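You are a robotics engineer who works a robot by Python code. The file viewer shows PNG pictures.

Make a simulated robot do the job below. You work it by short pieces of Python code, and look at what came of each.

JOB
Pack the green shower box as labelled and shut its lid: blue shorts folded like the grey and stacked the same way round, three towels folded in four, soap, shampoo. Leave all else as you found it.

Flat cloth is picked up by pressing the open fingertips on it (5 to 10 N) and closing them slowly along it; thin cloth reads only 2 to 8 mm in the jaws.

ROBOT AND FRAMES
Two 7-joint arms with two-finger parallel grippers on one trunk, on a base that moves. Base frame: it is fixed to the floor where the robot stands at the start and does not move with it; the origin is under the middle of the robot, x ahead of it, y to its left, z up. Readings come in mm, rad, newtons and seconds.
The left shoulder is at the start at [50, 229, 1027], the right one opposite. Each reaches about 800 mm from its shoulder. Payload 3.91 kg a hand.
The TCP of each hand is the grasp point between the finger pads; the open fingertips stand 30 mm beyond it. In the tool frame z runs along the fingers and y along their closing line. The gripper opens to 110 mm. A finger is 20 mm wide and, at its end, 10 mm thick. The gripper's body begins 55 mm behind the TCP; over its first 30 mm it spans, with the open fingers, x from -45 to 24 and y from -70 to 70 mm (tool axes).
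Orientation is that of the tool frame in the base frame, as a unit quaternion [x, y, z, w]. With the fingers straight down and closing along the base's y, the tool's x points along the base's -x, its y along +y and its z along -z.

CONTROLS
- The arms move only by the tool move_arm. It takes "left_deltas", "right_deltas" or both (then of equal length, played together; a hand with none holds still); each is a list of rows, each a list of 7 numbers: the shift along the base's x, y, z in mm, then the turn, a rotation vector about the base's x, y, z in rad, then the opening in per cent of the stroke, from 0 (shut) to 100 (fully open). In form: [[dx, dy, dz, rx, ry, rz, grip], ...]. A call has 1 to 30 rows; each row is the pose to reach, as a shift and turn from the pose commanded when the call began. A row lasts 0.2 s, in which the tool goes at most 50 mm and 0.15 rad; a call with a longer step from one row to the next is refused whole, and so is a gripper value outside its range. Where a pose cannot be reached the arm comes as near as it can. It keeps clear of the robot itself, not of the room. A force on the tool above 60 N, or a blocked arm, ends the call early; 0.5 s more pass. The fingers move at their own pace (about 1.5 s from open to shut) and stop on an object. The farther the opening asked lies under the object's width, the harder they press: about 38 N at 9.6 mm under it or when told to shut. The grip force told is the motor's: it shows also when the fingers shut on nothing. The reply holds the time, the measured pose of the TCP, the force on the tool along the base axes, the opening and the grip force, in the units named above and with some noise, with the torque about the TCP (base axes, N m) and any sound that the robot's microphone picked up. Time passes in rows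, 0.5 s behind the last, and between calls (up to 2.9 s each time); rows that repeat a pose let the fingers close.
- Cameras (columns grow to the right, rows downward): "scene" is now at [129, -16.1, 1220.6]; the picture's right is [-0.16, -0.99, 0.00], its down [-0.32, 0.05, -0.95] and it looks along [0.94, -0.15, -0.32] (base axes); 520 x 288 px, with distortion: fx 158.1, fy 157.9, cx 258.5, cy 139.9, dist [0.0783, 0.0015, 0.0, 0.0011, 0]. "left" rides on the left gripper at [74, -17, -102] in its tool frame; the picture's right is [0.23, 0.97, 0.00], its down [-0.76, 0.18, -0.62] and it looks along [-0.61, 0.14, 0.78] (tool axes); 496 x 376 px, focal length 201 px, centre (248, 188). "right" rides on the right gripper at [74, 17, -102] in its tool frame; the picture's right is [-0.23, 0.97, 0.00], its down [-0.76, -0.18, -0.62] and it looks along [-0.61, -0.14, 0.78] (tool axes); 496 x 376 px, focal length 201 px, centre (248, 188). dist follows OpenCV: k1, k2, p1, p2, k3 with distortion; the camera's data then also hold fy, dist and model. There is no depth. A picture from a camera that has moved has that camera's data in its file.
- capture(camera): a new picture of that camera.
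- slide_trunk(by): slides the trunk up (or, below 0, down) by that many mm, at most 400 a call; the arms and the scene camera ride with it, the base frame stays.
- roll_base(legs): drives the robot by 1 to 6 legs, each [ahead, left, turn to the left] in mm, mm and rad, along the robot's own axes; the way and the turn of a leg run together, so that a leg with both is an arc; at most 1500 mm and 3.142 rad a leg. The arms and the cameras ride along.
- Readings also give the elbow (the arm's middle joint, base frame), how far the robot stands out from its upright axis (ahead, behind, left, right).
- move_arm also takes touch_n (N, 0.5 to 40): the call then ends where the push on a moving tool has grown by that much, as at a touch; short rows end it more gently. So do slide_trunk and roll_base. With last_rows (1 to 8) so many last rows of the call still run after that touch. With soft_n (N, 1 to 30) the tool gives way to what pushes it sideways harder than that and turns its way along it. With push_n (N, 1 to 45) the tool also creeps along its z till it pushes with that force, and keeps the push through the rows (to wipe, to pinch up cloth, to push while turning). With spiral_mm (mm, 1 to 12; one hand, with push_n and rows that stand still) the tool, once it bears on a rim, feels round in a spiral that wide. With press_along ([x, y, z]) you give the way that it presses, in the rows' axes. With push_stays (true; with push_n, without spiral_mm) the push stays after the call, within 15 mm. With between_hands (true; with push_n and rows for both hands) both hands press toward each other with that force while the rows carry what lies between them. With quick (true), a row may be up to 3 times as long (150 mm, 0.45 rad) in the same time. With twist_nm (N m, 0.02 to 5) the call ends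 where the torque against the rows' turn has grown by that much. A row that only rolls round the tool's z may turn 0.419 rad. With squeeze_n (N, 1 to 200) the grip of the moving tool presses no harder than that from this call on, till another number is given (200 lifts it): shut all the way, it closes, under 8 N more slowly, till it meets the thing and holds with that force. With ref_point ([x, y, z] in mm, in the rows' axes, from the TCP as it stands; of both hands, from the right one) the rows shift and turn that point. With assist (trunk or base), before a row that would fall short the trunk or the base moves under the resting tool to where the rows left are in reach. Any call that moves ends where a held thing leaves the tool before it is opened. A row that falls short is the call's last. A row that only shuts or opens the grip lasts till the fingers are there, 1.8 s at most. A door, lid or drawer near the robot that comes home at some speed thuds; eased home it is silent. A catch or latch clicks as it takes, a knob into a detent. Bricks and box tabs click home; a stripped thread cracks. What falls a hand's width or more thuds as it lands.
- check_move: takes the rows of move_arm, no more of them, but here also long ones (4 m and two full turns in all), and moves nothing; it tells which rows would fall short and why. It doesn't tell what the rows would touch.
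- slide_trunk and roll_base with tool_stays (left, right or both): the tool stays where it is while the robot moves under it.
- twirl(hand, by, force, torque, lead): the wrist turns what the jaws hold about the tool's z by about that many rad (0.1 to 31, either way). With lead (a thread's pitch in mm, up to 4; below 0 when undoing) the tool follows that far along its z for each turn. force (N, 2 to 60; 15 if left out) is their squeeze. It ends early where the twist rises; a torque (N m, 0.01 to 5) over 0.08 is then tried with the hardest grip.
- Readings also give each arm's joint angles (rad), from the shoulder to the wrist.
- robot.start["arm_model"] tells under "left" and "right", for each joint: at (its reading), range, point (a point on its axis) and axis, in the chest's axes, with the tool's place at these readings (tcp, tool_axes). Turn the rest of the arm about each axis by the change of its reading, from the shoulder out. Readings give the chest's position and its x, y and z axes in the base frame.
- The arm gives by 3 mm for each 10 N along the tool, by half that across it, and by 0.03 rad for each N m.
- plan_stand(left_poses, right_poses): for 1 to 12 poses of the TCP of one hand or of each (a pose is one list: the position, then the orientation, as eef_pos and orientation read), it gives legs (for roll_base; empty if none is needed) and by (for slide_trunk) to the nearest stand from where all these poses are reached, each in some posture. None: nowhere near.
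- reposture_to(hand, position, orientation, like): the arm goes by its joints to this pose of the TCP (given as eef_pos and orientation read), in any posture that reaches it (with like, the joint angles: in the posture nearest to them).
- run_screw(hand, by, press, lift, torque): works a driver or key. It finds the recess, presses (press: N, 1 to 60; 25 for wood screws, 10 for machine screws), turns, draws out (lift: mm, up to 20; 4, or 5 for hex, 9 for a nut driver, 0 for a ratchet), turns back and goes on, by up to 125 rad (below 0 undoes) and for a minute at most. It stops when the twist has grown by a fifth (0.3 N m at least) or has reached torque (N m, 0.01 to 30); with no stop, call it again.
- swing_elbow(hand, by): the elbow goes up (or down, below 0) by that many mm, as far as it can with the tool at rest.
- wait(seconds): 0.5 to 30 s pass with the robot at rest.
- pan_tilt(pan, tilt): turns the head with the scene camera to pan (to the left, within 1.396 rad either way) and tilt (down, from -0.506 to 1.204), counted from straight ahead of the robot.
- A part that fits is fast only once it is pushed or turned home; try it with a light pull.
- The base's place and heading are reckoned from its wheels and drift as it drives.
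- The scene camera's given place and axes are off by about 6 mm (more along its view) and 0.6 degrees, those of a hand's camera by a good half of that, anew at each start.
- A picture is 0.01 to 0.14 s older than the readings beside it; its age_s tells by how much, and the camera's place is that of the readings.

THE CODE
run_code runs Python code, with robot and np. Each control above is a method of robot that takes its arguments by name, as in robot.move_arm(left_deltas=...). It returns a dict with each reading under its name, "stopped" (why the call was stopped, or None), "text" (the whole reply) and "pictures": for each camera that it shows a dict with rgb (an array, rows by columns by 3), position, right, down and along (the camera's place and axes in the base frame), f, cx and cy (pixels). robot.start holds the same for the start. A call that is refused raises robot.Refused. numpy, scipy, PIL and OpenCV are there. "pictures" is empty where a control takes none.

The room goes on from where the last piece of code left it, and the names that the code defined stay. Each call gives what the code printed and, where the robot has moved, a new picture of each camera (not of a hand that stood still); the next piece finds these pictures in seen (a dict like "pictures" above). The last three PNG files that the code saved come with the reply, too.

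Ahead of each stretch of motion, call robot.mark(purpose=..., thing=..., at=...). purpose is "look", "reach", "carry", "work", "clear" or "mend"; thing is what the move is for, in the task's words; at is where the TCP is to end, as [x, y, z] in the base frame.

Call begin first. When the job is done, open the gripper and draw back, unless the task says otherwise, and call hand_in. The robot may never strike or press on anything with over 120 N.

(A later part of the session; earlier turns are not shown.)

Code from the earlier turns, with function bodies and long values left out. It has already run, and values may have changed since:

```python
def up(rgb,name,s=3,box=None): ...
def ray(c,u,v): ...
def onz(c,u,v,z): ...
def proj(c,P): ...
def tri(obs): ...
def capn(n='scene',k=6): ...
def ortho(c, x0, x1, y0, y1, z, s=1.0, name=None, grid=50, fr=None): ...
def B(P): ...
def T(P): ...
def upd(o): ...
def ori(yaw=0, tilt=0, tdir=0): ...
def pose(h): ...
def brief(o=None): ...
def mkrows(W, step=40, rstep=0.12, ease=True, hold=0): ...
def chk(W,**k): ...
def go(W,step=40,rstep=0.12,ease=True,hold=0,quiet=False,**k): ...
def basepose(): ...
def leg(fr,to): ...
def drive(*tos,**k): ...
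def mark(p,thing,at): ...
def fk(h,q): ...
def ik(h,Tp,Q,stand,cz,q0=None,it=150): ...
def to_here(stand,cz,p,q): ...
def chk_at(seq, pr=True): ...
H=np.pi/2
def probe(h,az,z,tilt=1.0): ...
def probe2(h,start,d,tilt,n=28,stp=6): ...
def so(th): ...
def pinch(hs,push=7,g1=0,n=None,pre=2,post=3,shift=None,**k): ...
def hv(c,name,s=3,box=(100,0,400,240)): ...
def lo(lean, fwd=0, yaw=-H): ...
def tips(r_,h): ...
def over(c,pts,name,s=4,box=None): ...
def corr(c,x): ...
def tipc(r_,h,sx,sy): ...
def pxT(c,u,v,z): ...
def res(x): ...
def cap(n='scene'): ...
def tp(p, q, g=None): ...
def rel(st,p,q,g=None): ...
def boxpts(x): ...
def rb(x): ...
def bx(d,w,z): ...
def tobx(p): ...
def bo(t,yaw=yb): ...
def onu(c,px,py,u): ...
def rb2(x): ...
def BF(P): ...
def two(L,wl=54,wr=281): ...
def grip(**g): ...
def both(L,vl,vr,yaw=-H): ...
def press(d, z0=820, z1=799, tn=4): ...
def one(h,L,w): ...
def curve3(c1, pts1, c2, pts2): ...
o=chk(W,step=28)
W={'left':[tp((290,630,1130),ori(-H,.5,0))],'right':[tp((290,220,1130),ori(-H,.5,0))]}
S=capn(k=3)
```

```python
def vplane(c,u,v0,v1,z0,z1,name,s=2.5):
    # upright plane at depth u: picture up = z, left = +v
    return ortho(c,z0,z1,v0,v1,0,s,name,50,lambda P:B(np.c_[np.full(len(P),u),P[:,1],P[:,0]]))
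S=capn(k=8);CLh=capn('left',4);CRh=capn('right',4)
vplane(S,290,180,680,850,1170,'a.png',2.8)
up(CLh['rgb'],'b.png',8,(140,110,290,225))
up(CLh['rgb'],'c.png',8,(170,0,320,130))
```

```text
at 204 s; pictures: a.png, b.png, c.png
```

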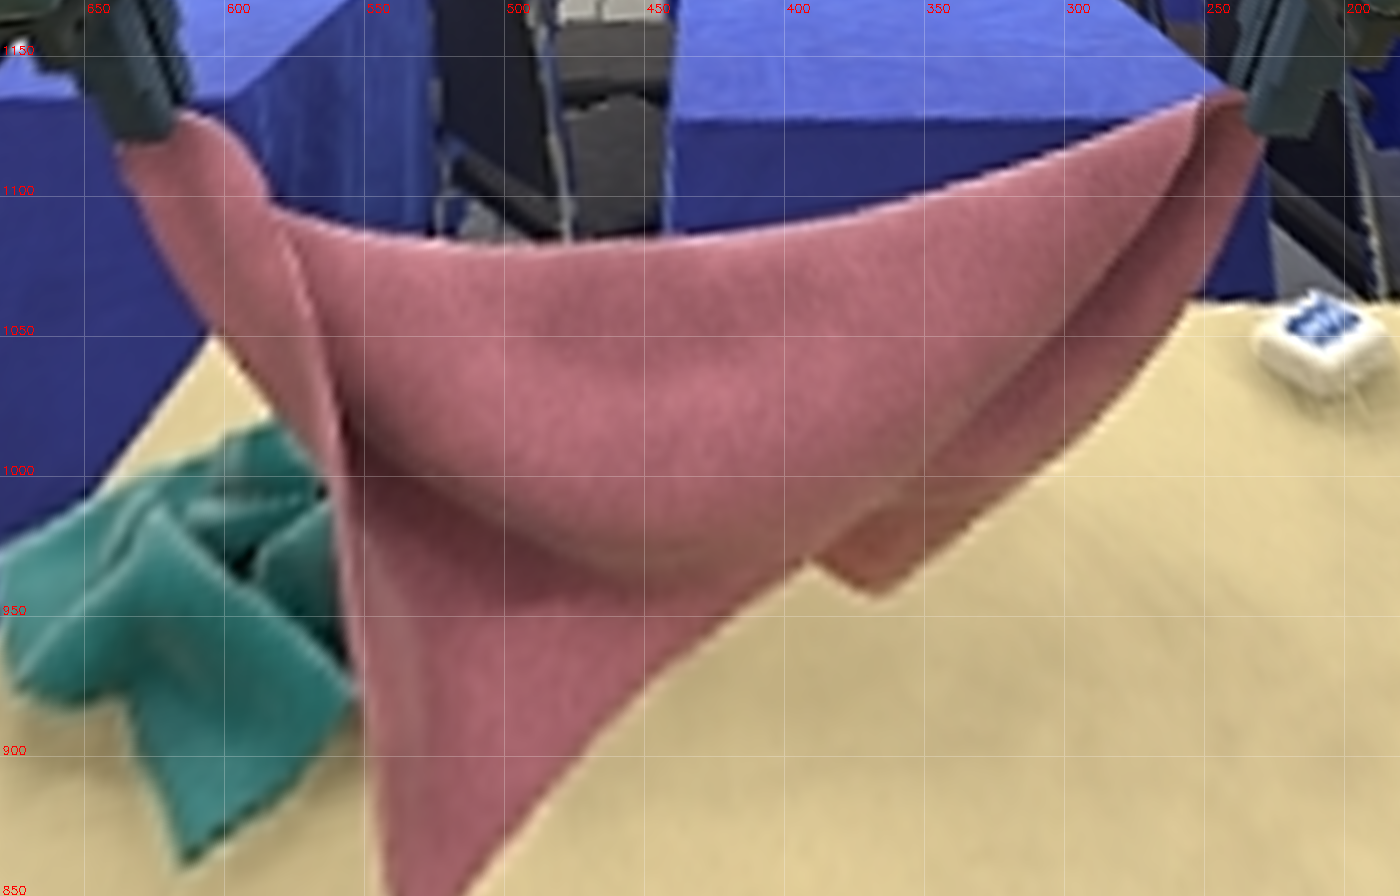

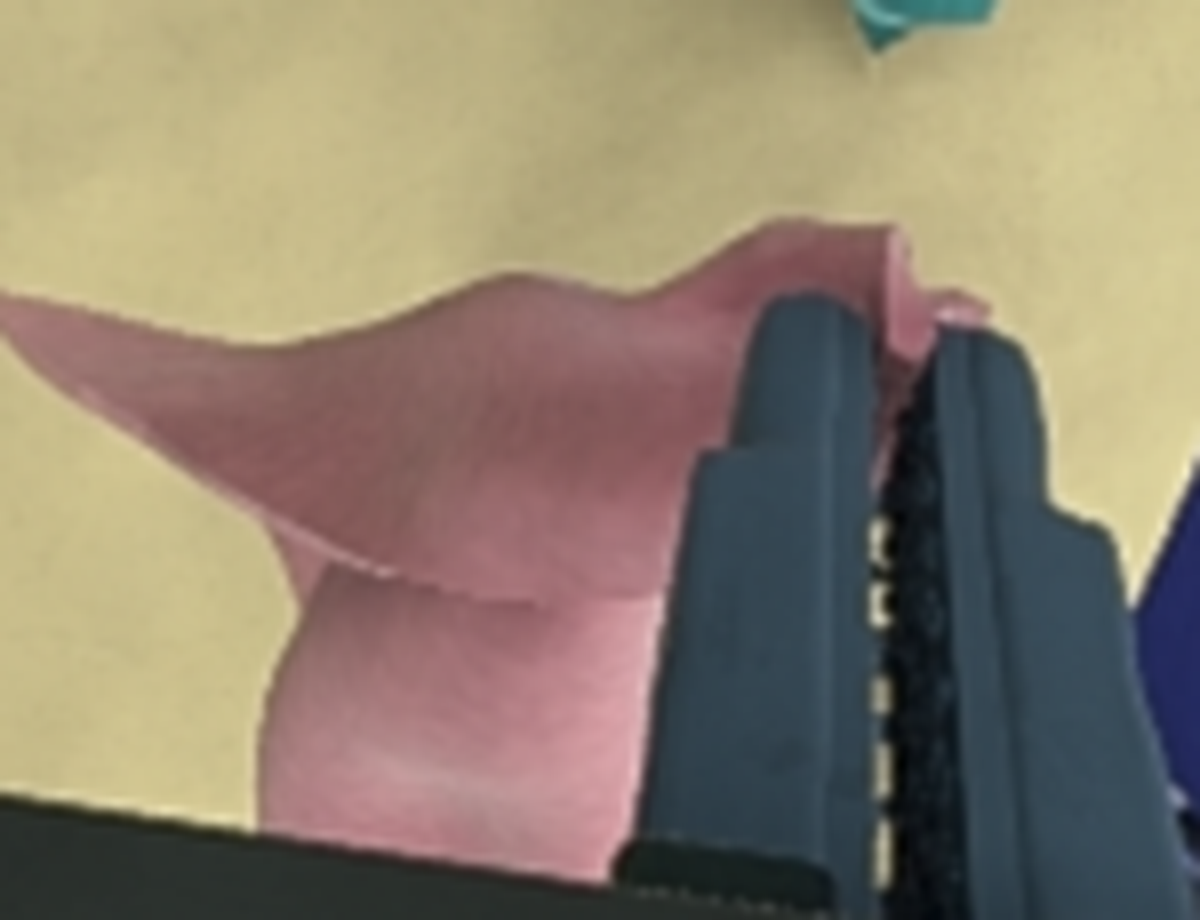

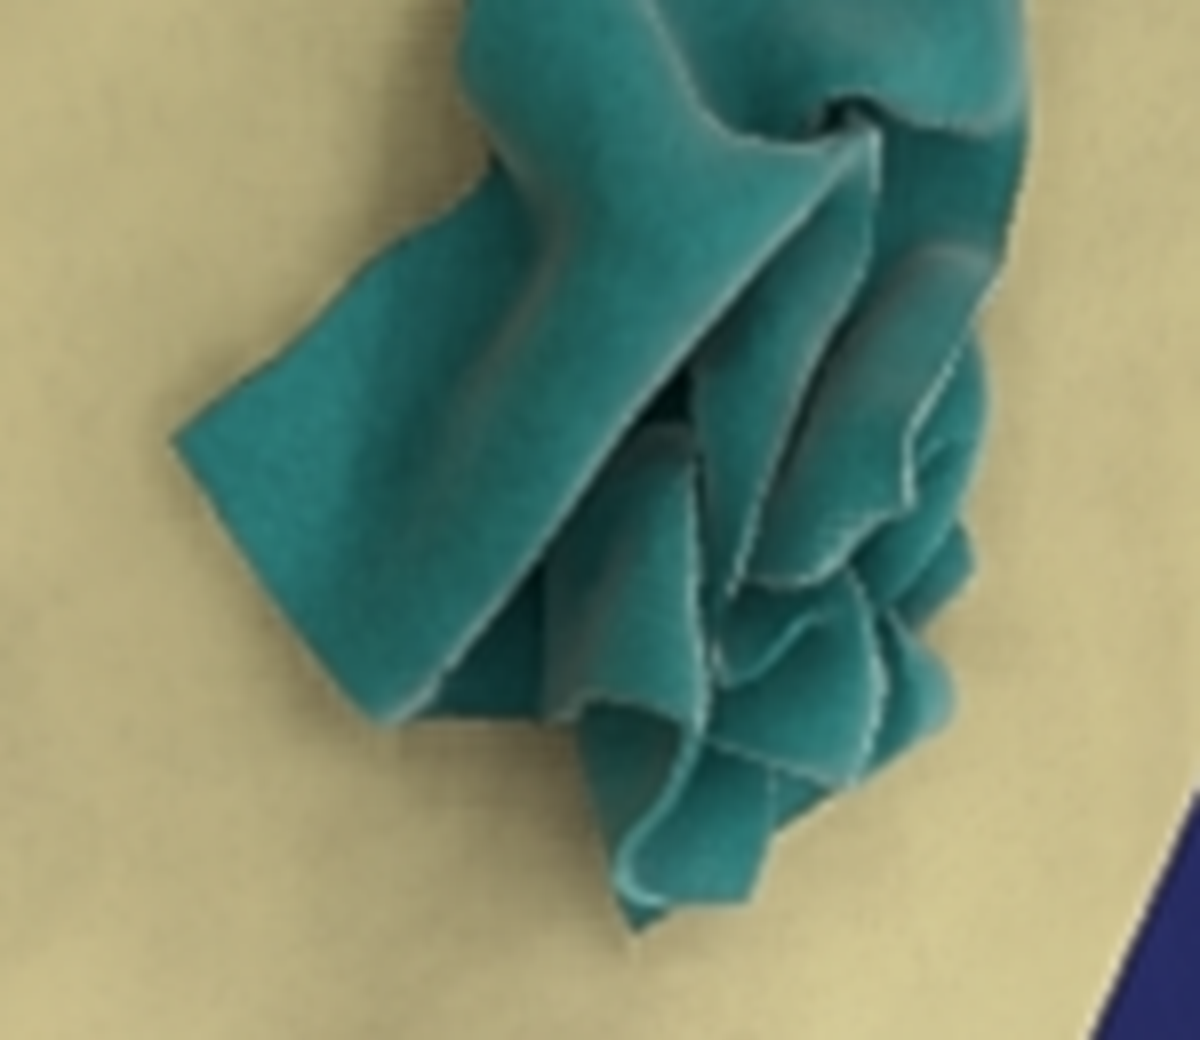

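```python
S=capn(k=6);CLh=capn('left',4)
up(S['rgb'],'a.png',6,(170,30,440,230));up(CLh['rgb'],'b.png',5,(80,80,330,240))
```

```text
at 205 s; pictures: a.png, b.png
```

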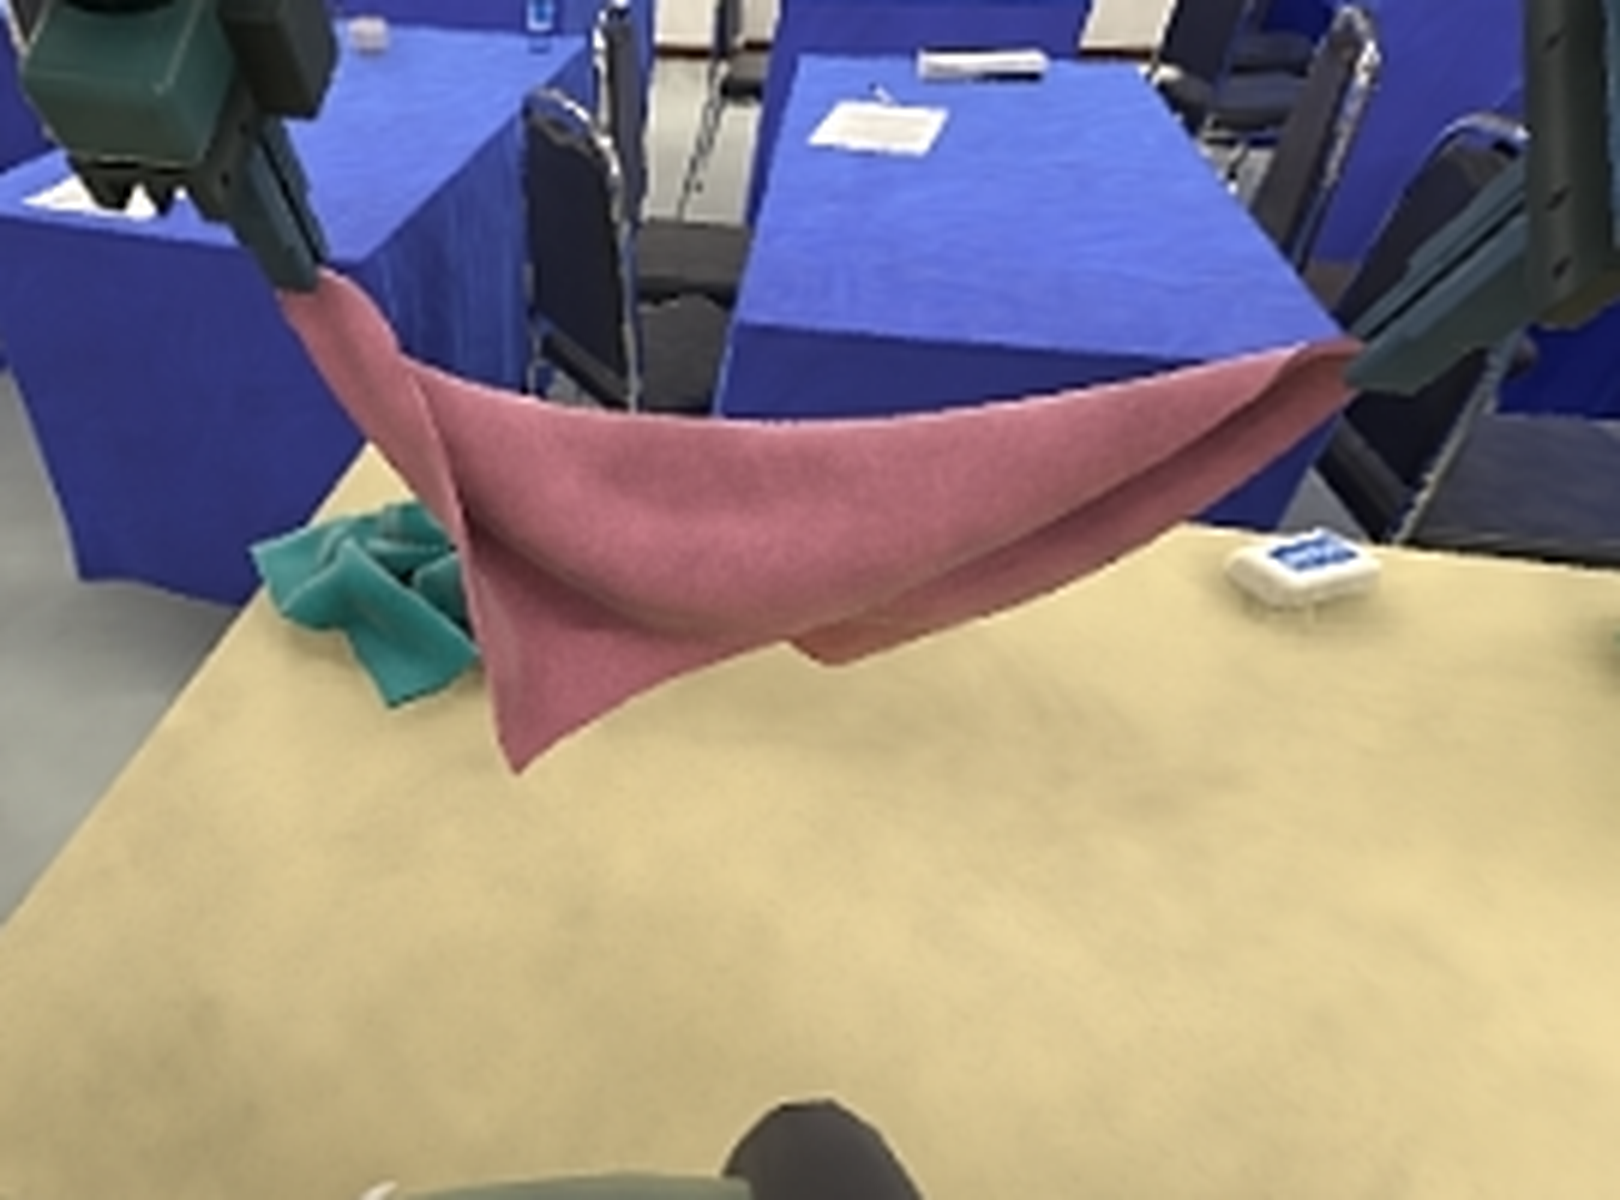

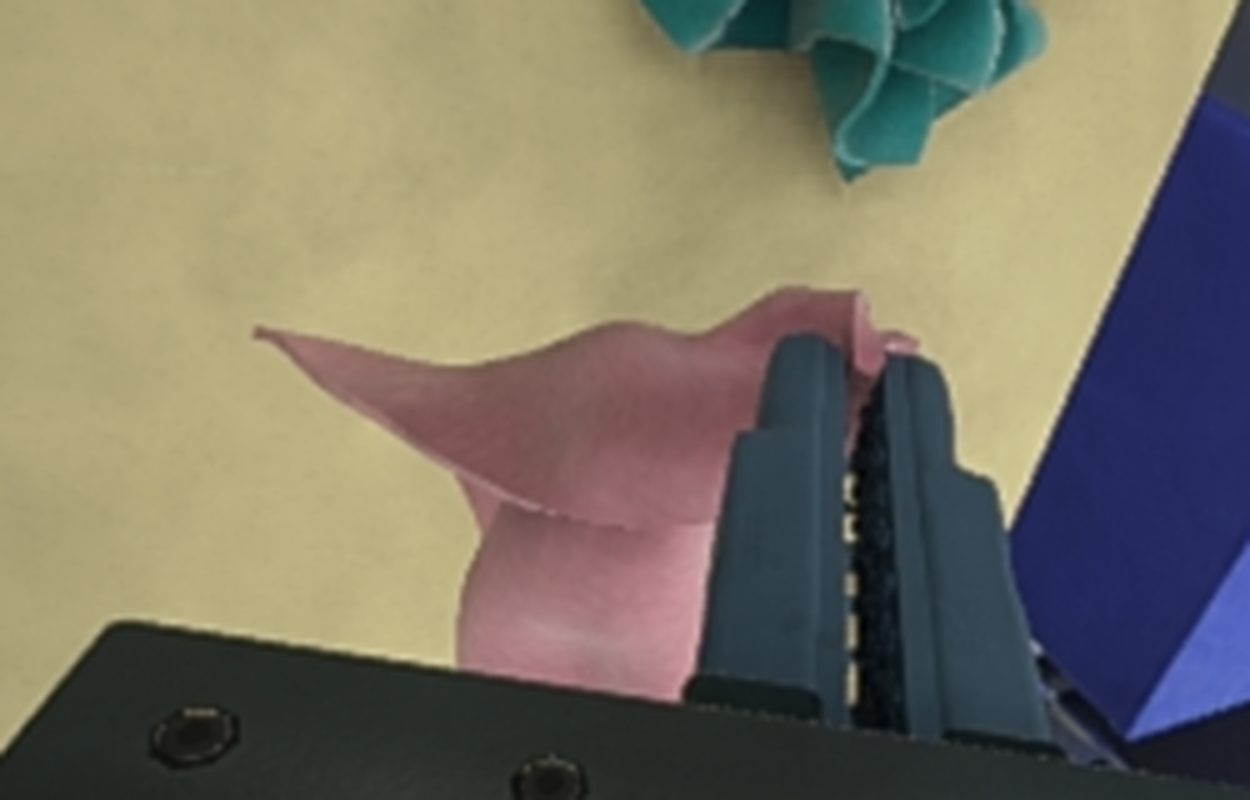

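```python
p_,e=tri([(S,170+517/6-.5,30+774/6-.5),(CLh,80+255/5-.5,80+332/5-.5)]);pc=T(p_);print(pc.round(),e)
def tipT(h):
    p,q=pose(h);return T(p+q.apply([0,0,30]))
print(tipT('left'),tipT('right'),np.linalg.norm(pc-tipT('left')),np.linalg.norm(pc-tipT('right')))
print([onu(S,170+830/6-.5,30+664/6-.5,u).round() for u in (280,300,320,340)])
```

```text
[221. 515. 904.] [2.8, 2.8]
[ 289.6460116   628.94584912 1129.02499617] [ 289.71250031  219.84266947 1130.18093114] 261.7546380882723 378.53013452797467
[array([280., 368., 967.]), array([300., 365., 949.]), array([320., 362., 931.]), array([340., 358., 914.])]
at 205 s; pictures: none, as the robot has not moved
```

```python
W={'left':[tp((295,485,1045),ori(-H,.45,0)),tp((345,470,985),ori(-H,.35,0)),tp((425,455,835),ori(-H,.1,0))],
   'right':[tp((295,78,1045),ori(-H,.45,0)),tp((342,70,990),ori(-H,.4,0)),tp((400,65,905),ori(-H,.3,0))]}
o=chk(W,step=25)
if 'every' in o['text']:
    mark("work","pink towel",(425,455,865))
    go(W,step=25,quiet=True)
    S=capn(k=2);up(S['rgb'],'a.png',6,(200,60,470,240))
    grip(left=30)
    mark("reach","pink towel",(235,370,940))
    go({'left':[tp((415,455,880),ori(-H),36),tp((260,375,925),ori(-H),38)]})
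    S=capn(k=3);ortho(S,100,600,-50,600,808,2,'b.png',50,B);CLh=capn('left',3);ortho(CLh,100,560,150,520,808,2.5,'c.png',50,B)
```

```text
18 rows: every row is in reach
t=211.8 stopped=None
 left T[260.1 374.8 955.3] z-axis[-0.  0. -1.] yaw -1.56 F[0.0, 0.0, 0.2] gap 42.9 gf 0.1 elbowT[ 169.  660. 1136.] j[ 1.59  0.16 -1.55  1.47  1.59 -1.6  -0.23]
 right T[391.5  64.6 934. ] z-axis[ 0.3  -0.   -0.95] yaw -1.57 F[0.0, -0.2, -0.4] gap 2.6 gf 37.9 elbowT[  59.  -54. 1111.] j[ 1.48  0.9  -1.47  1.39 -1.78  1.32 -1.08]
 base T[-192.2  406.6] -0.010 chest z 1129 
 left joints allow a turn about the tool's z of: [2.618, -3.316]
at 212 s; pictures: scene, right, left, a.png, b.png, c.png
```

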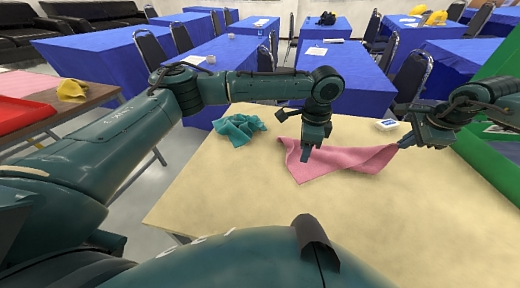

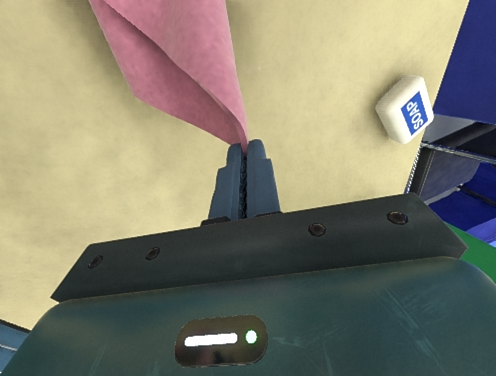

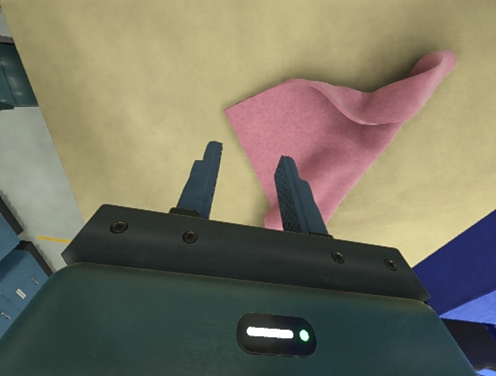

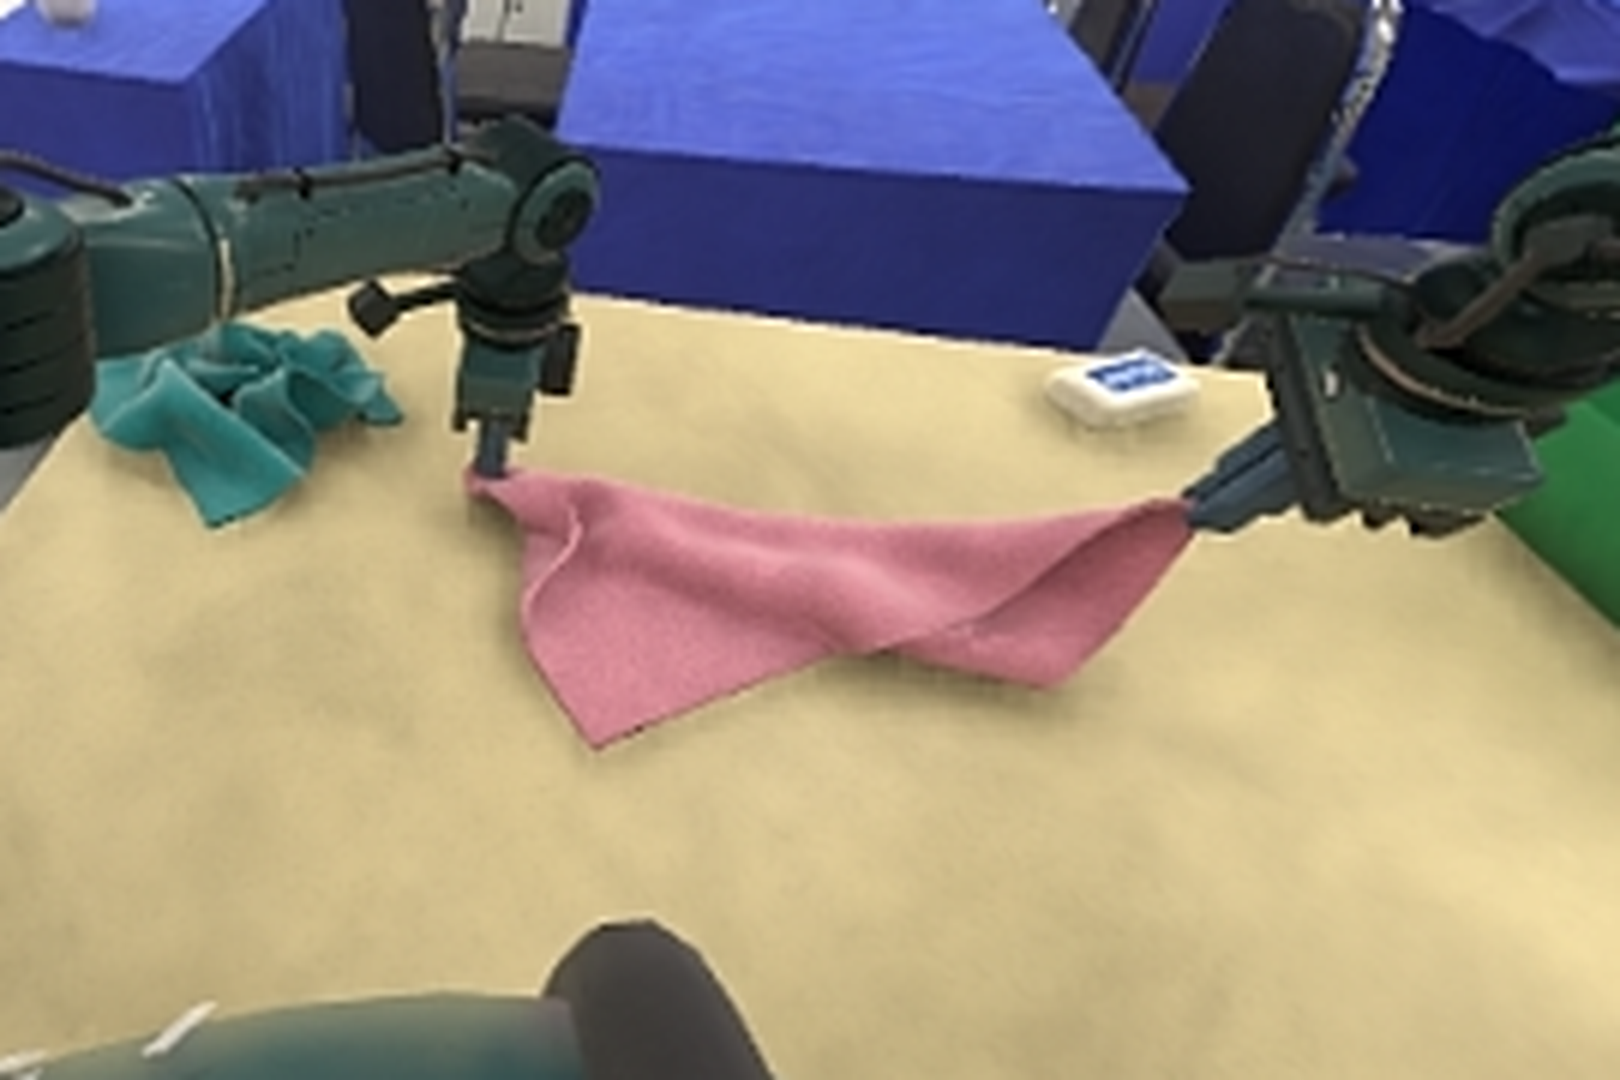

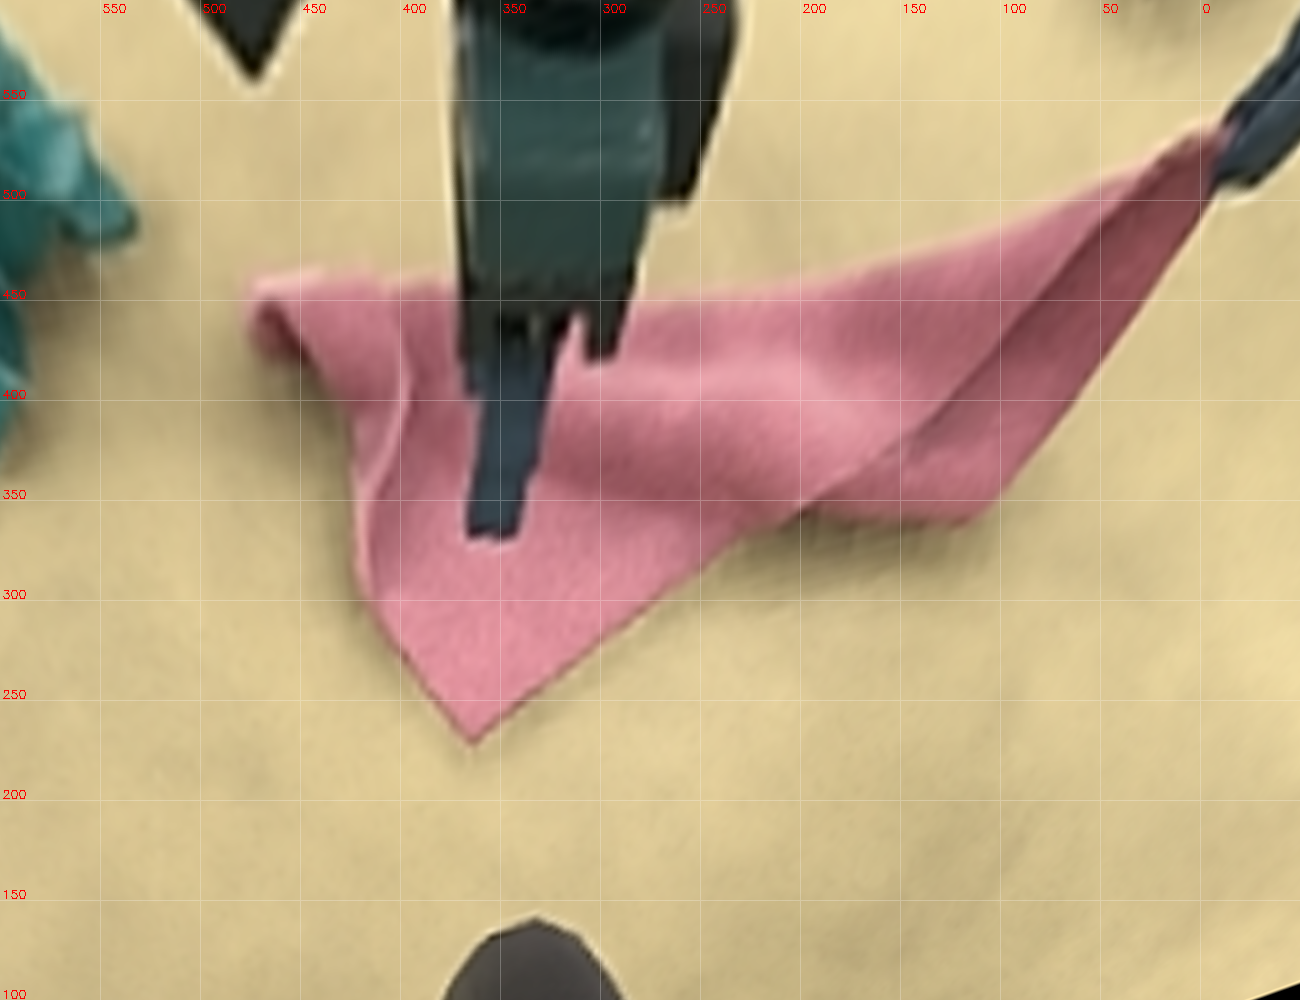

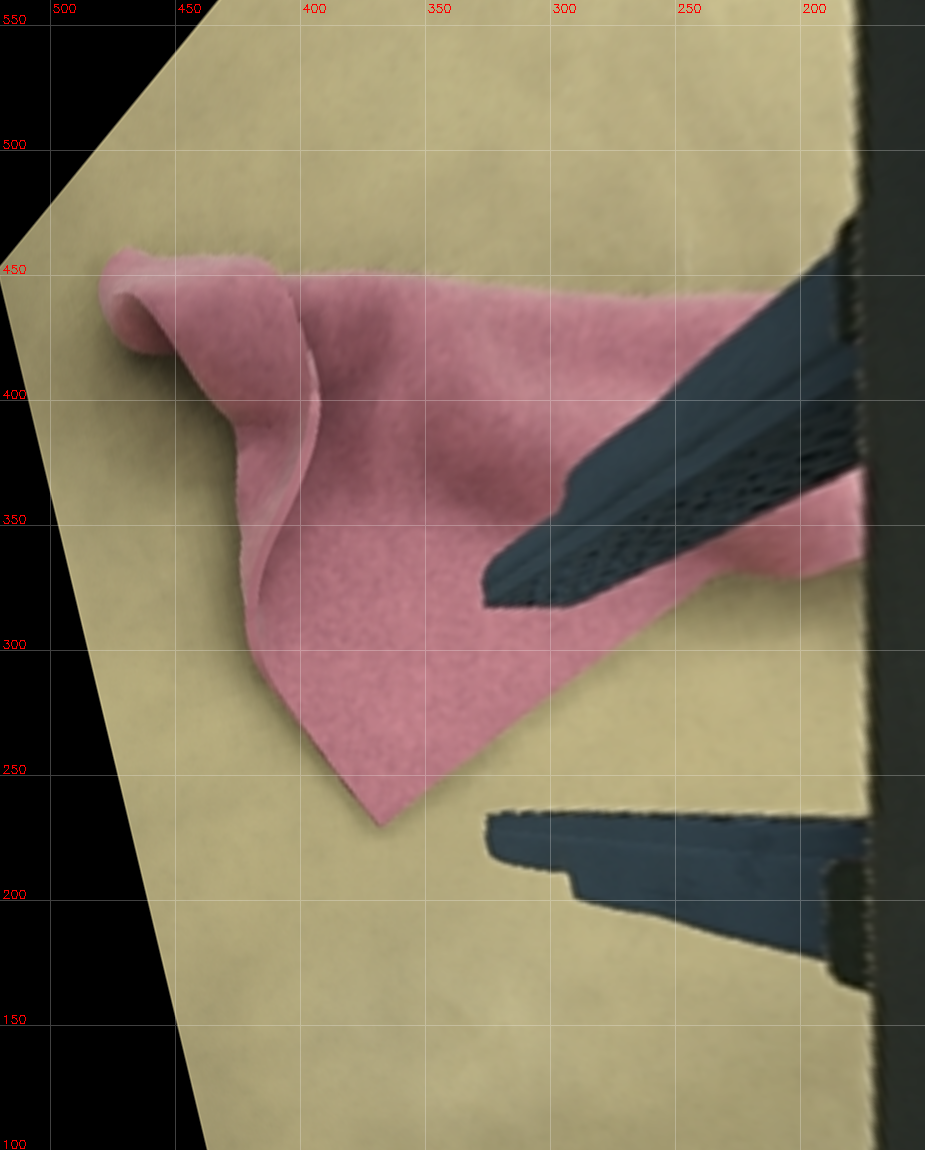

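```python
brief()
cs=cap('scene'); cl=cap('left'); cr=cap('right')
up(cs['rgb'],'s.png',2.5)
up(cl['rgb'],'l.png',2)
ortho(cl,100,560,100,560,806,2,'lo.png')
```

```text
t=211.8 stopped=None
 left T[260.1 374.8 955.3] z-axis[-0.  0. -1.] yaw -1.56 F[0.0, 0.0, 0.2] gap 42.9 gf 0.1 elbowT[ 169.  660. 1136.] j[ 1.59  0.16 -1.55  1.47  1.59 -1.6  -0.23]
 right T[391.5  64.6 934. ] z-axis[ 0.3  -0.   -0.95] yaw -1.57 F[0.0, -0.2, -0.4] gap 2.6 gf 37.9 elbowT[  59.  -54. 1111.] j[ 1.48  0.9  -1.47  1.39 -1.78  1.32 -1.08]
 base T[-192.2  406.6] -0.010 chest z 1129 
 left joints allow a turn about the tool's z of: [2.618, -3.316]
at 212 s; pictures: s.png, l.png, lo.png
```

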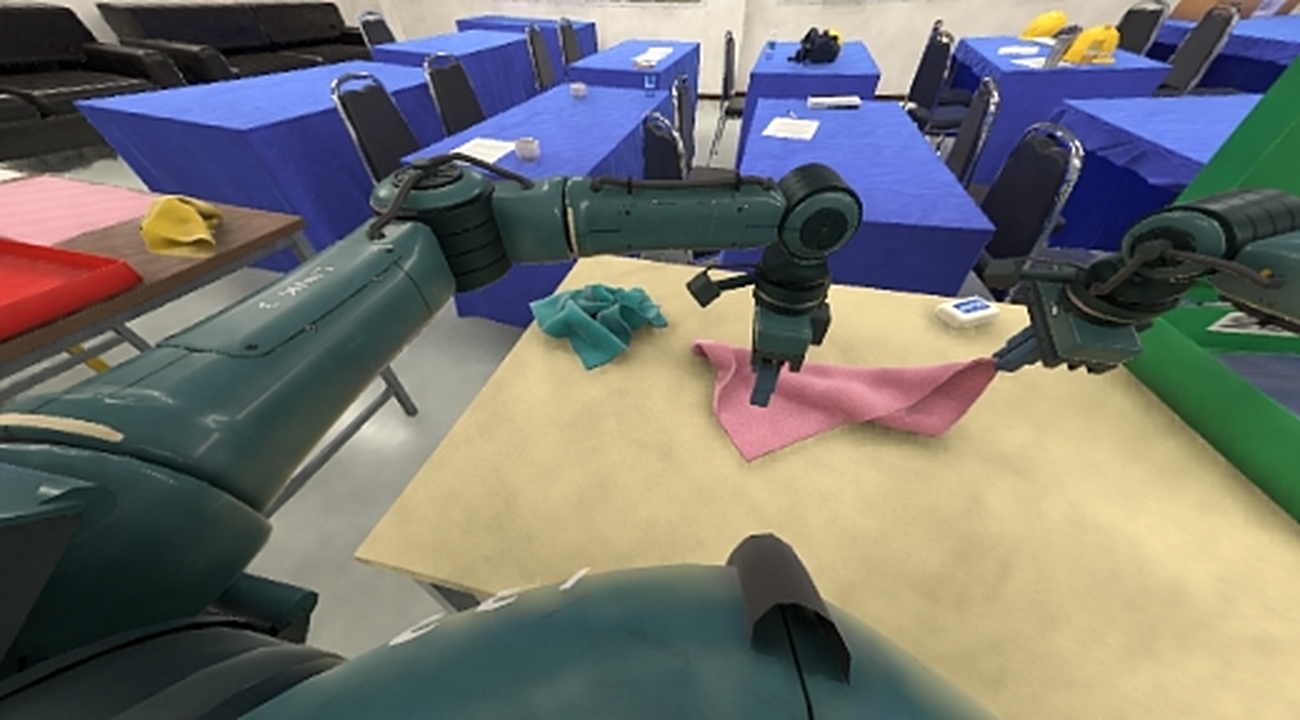

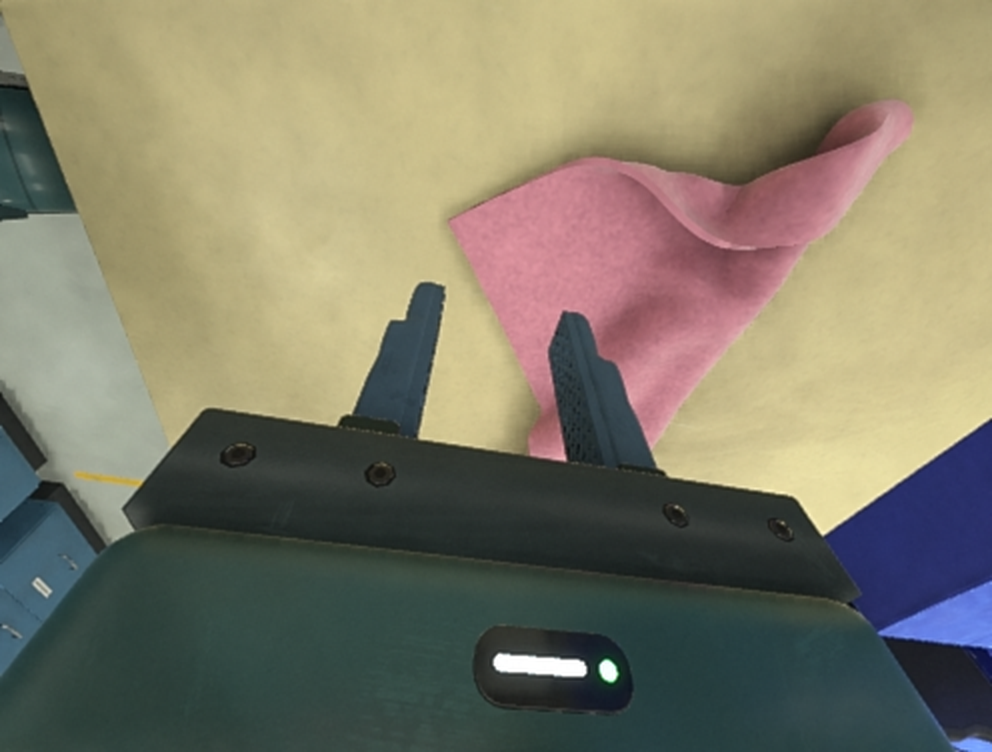

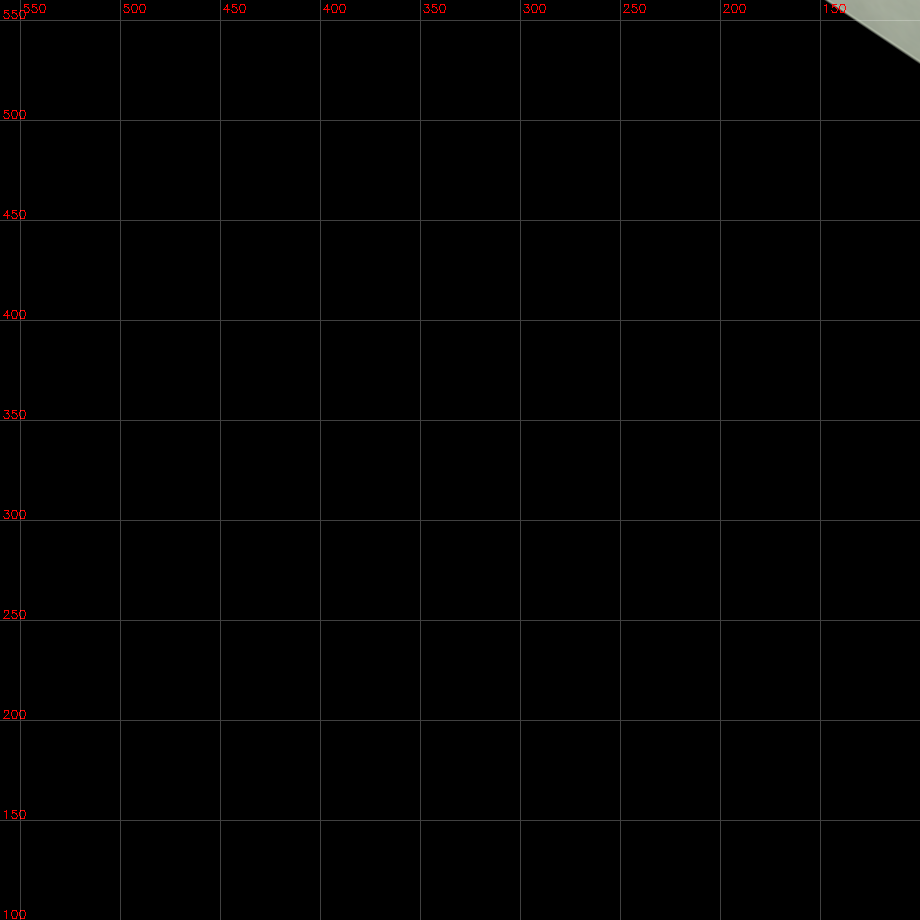

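```python
cl=capn('left')
ortho(cl,150,520,150,520,806,2.5,'lo.png',50,B)
print(T(onz(cl,225,110,806)))
cr=capn('right'); up(cr['rgb'],'r.png',2)
```

```text
[231.19108977 367.82648986 806.        ]
at 212 s; pictures: lo.png, r.png
```

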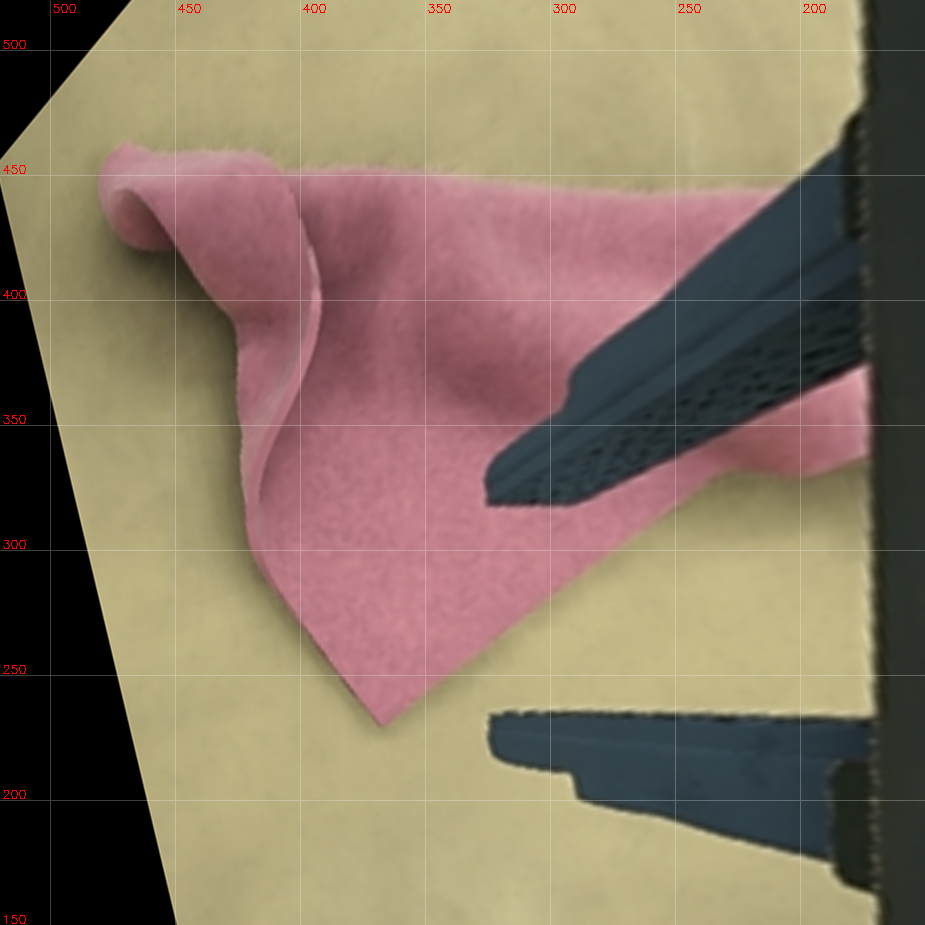

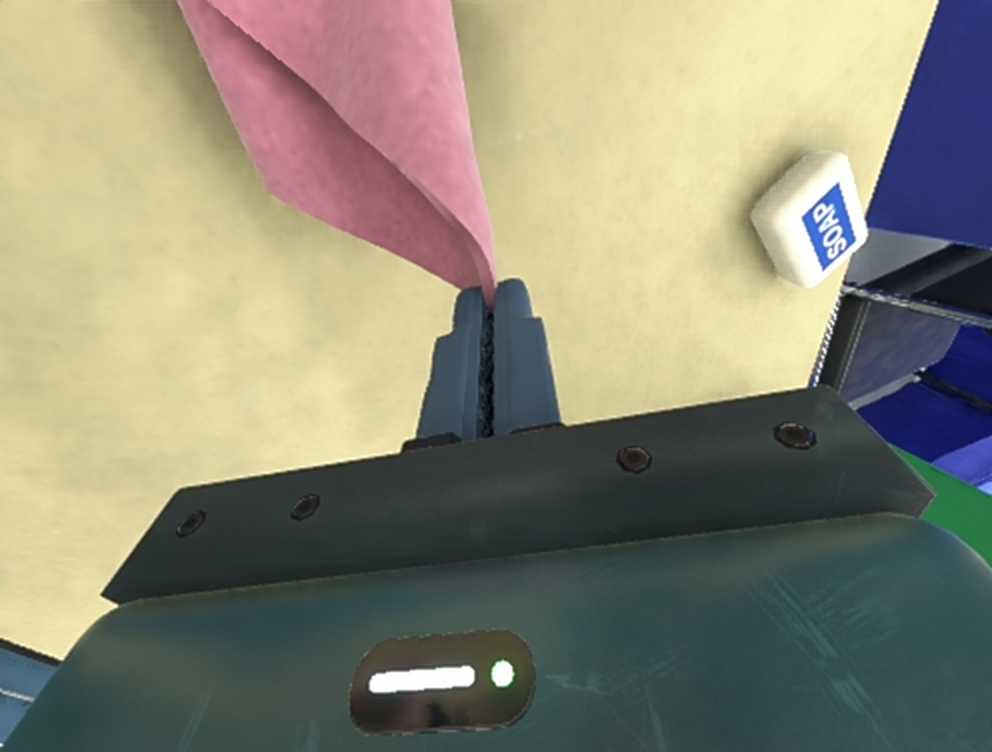

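```python
Bc=np.array([231,367.5]);es=np.array([.793,.609]);el=np.array([.609,-.793])
c=Bc+22*es+15*el;q=ori(-H+0.655)
mark('reach','pink towel',[*c,836])
go({'left':[tp((*c,822),q,27)]},step=30,quiet=True)
o=go({'left':[tp((*c,799),q)]},step=5,ease=False,touch_n=4)
print(tipT('left'))
mark('work','pink towel',[*c,836])
pinch(['left'],push=7)
print(tipT('left'))
hv(cap('left'),'l.png')
```

```text
t=215.2 stopped=stopped in row 5 (left hand): the force on the tool changed by as much as was asked; the commanded pose now lies on the row's line, as far along as the tool got
 left T[257.6 368.9 837.5] z-axis[ 0.01  0.   -1.  ] yaw -0.92 F[0.1, 0.0, 2.7] gap 27.8 gf 0.1 elbowT[ 166.  651. 1075.] j[ 1.41  0.12 -1.68  1.42  1.42 -1.42  0.41]
 right T[391.2  64.6 934. ] z-axis[ 0.3  -0.   -0.95] yaw -1.57 F[-0.3, 0.2, -0.3] gap 2.6 gf 38.0 elbowT[  59.  -54. 1110.] j[ 1.48  0.9  -1.47  1.39 -1.78  1.32 -1.08]
 base T[-192.2  406.6] -0.010 chest z 1128 
 left joints allow a turn about the tool's z of: [3.316, -2.618] | stopped in row 5 (left hand): the force on the tool changed by as much as was asked; the commanded pose now lies on the row's line, as far along as the tool got
[257.7608437  368.93529529 807.50047966]
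t=218.8 stopped=None
 left T[258. 369. 837.] z-axis[ 0.01 -0.   -1.  ] yaw -0.91 F[0.0, -0.5, 6.9] gap 0.0 gf 27.7 elbowT[ 166.  652. 1074.] j[ 1.4   0.13 -1.68  1.42  1.42 -1.42  0.41]
 right T[391.1  64.6 934.3] z-axis[ 0.3  -0.   -0.95] yaw -1.57 F[-0.1, 0.1, -0.4] gap 2.6 gf 37.7 elbowT[  59.  -54. 1111.] j[ 1.48  0.9  -1.47  1.39 -1.78  1.32 -1.08]
 base T[-192.2  406.6] -0.010 chest z 1128 
 left_mean force: [0.09, -0.08, 6.55] | right_mean force: [-0.18, 0.09, -0.38] | left joints allow a turn about the tool's z of: [3.316, -2.618]
[258.17255474 369.0230195  807.00060019]
at 219 s; pictures: scene, left, l.png
```

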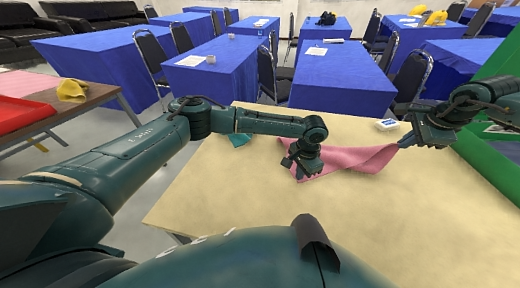

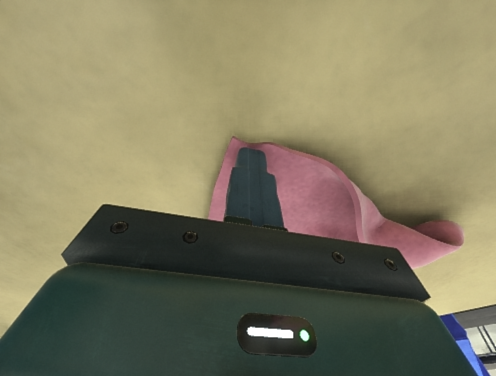

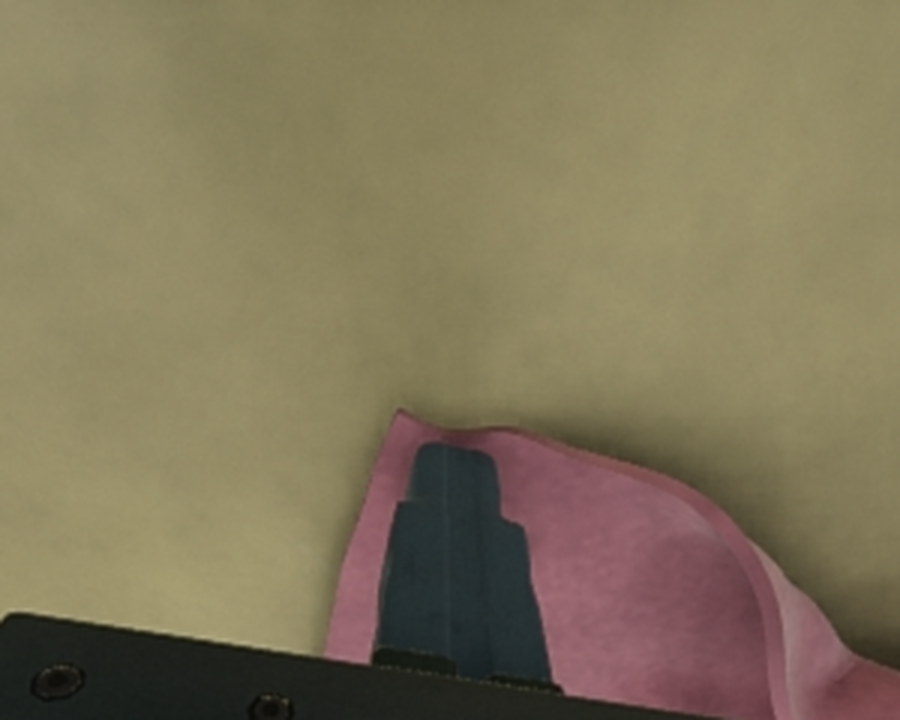

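```python
c=Bc+31*es+18*el
mark('mend','pink towel',[*c,836])
go({'left':[tp((258,369,822),q,0),tp((*c,826),q,44)]},step=10,quiet=True,hold=3)
cl=cap('left');ortho(cl,190,340,290,440,806,5,'lo.png',25,B);brief()
```

```text
t=220.3 stopped=None
 left T[266.1 372.1 853. ] z-axis[-0. -0. -1.] yaw -0.91 F[-0.2, 0.0, 0.0] gap 48.3 gf 0.1 elbowT[ 166.  653. 1081.] j[ 1.43  0.13 -1.65  1.4   1.45 -1.45  0.38]
 right T[391.5  64.5 934.1] z-axis[ 0.3  -0.   -0.95] yaw -1.57 F[-0.1, 0.1, -0.3] gap 2.6 gf 38.0 elbowT[  59.  -54. 1111.] j[ 1.48  0.9  -1.47  1.39 -1.78  1.32 -1.08]
 base T[-192.2  406.6] -0.010 chest z 1128 
 left_mean force: [-0.11, -0.11, 0.01] | right_mean force: [-0.22, 0.1, -0.33] | left joints allow a turn about the tool's z of: [3.316, -2.618]
at 220 s; pictures: scene, left, lo.png
```

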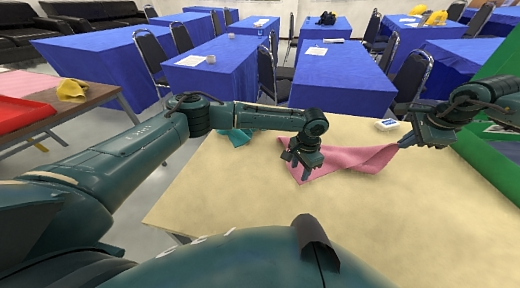

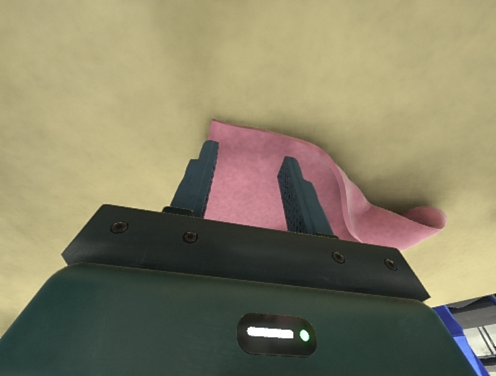

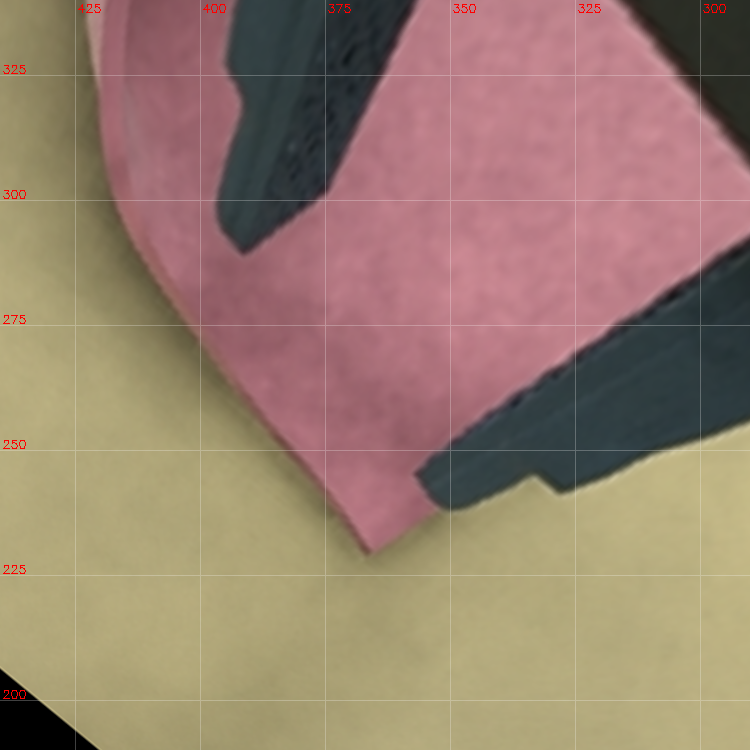

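```python
c=Bc+35*es+19*el
mark('mend','pink towel',[*c,836])
go({'left':[tp((*c,816),q)]},step=10,quiet=True,ease=False)
o=go({'left':[tp((*c,799),q)]},step=5,ease=False,touch_n=4,quiet=True)
print(tipT('left'))
pinch(['left'],push=8,n=12)
print(tipT('left'))
hv(cap('left'),'l.png')
```

```text
[270.70469833 373.35645207 808.30047966]
t=234.1 stopped=None
 left T[270.2 372.7 837.1] z-axis[ 0. -0. -1.] yaw -0.91 F[-1.1, -1.1, 8.0] gap 4.5 gf 38.2 elbowT[ 164.  651. 1071.] j[ 1.39  0.13 -1.66  1.37  1.42 -1.43  0.36]
 right T[391.   64.6 934.4] z-axis[ 0.3  -0.   -0.95] yaw -1.57 F[-0.3, -0.2, -0.6] gap 2.6 gf 38.2 elbowT[  59.  -54. 1111.] j[ 1.48  0.9  -1.47  1.39 -1.78  1.32 -1.08]
 base T[-192.2  406.6] -0.010 chest z 1128 
 left_mean force: [-0.03, 0.07, 7.92] | right_mean force: [-0.2, -0.14, -0.46] | left joints allow a turn about the tool's z of: [3.316, -2.618]
[270.25045321 372.59537193 807.10029989]
at 234 s; pictures: scene, left, l.png
```

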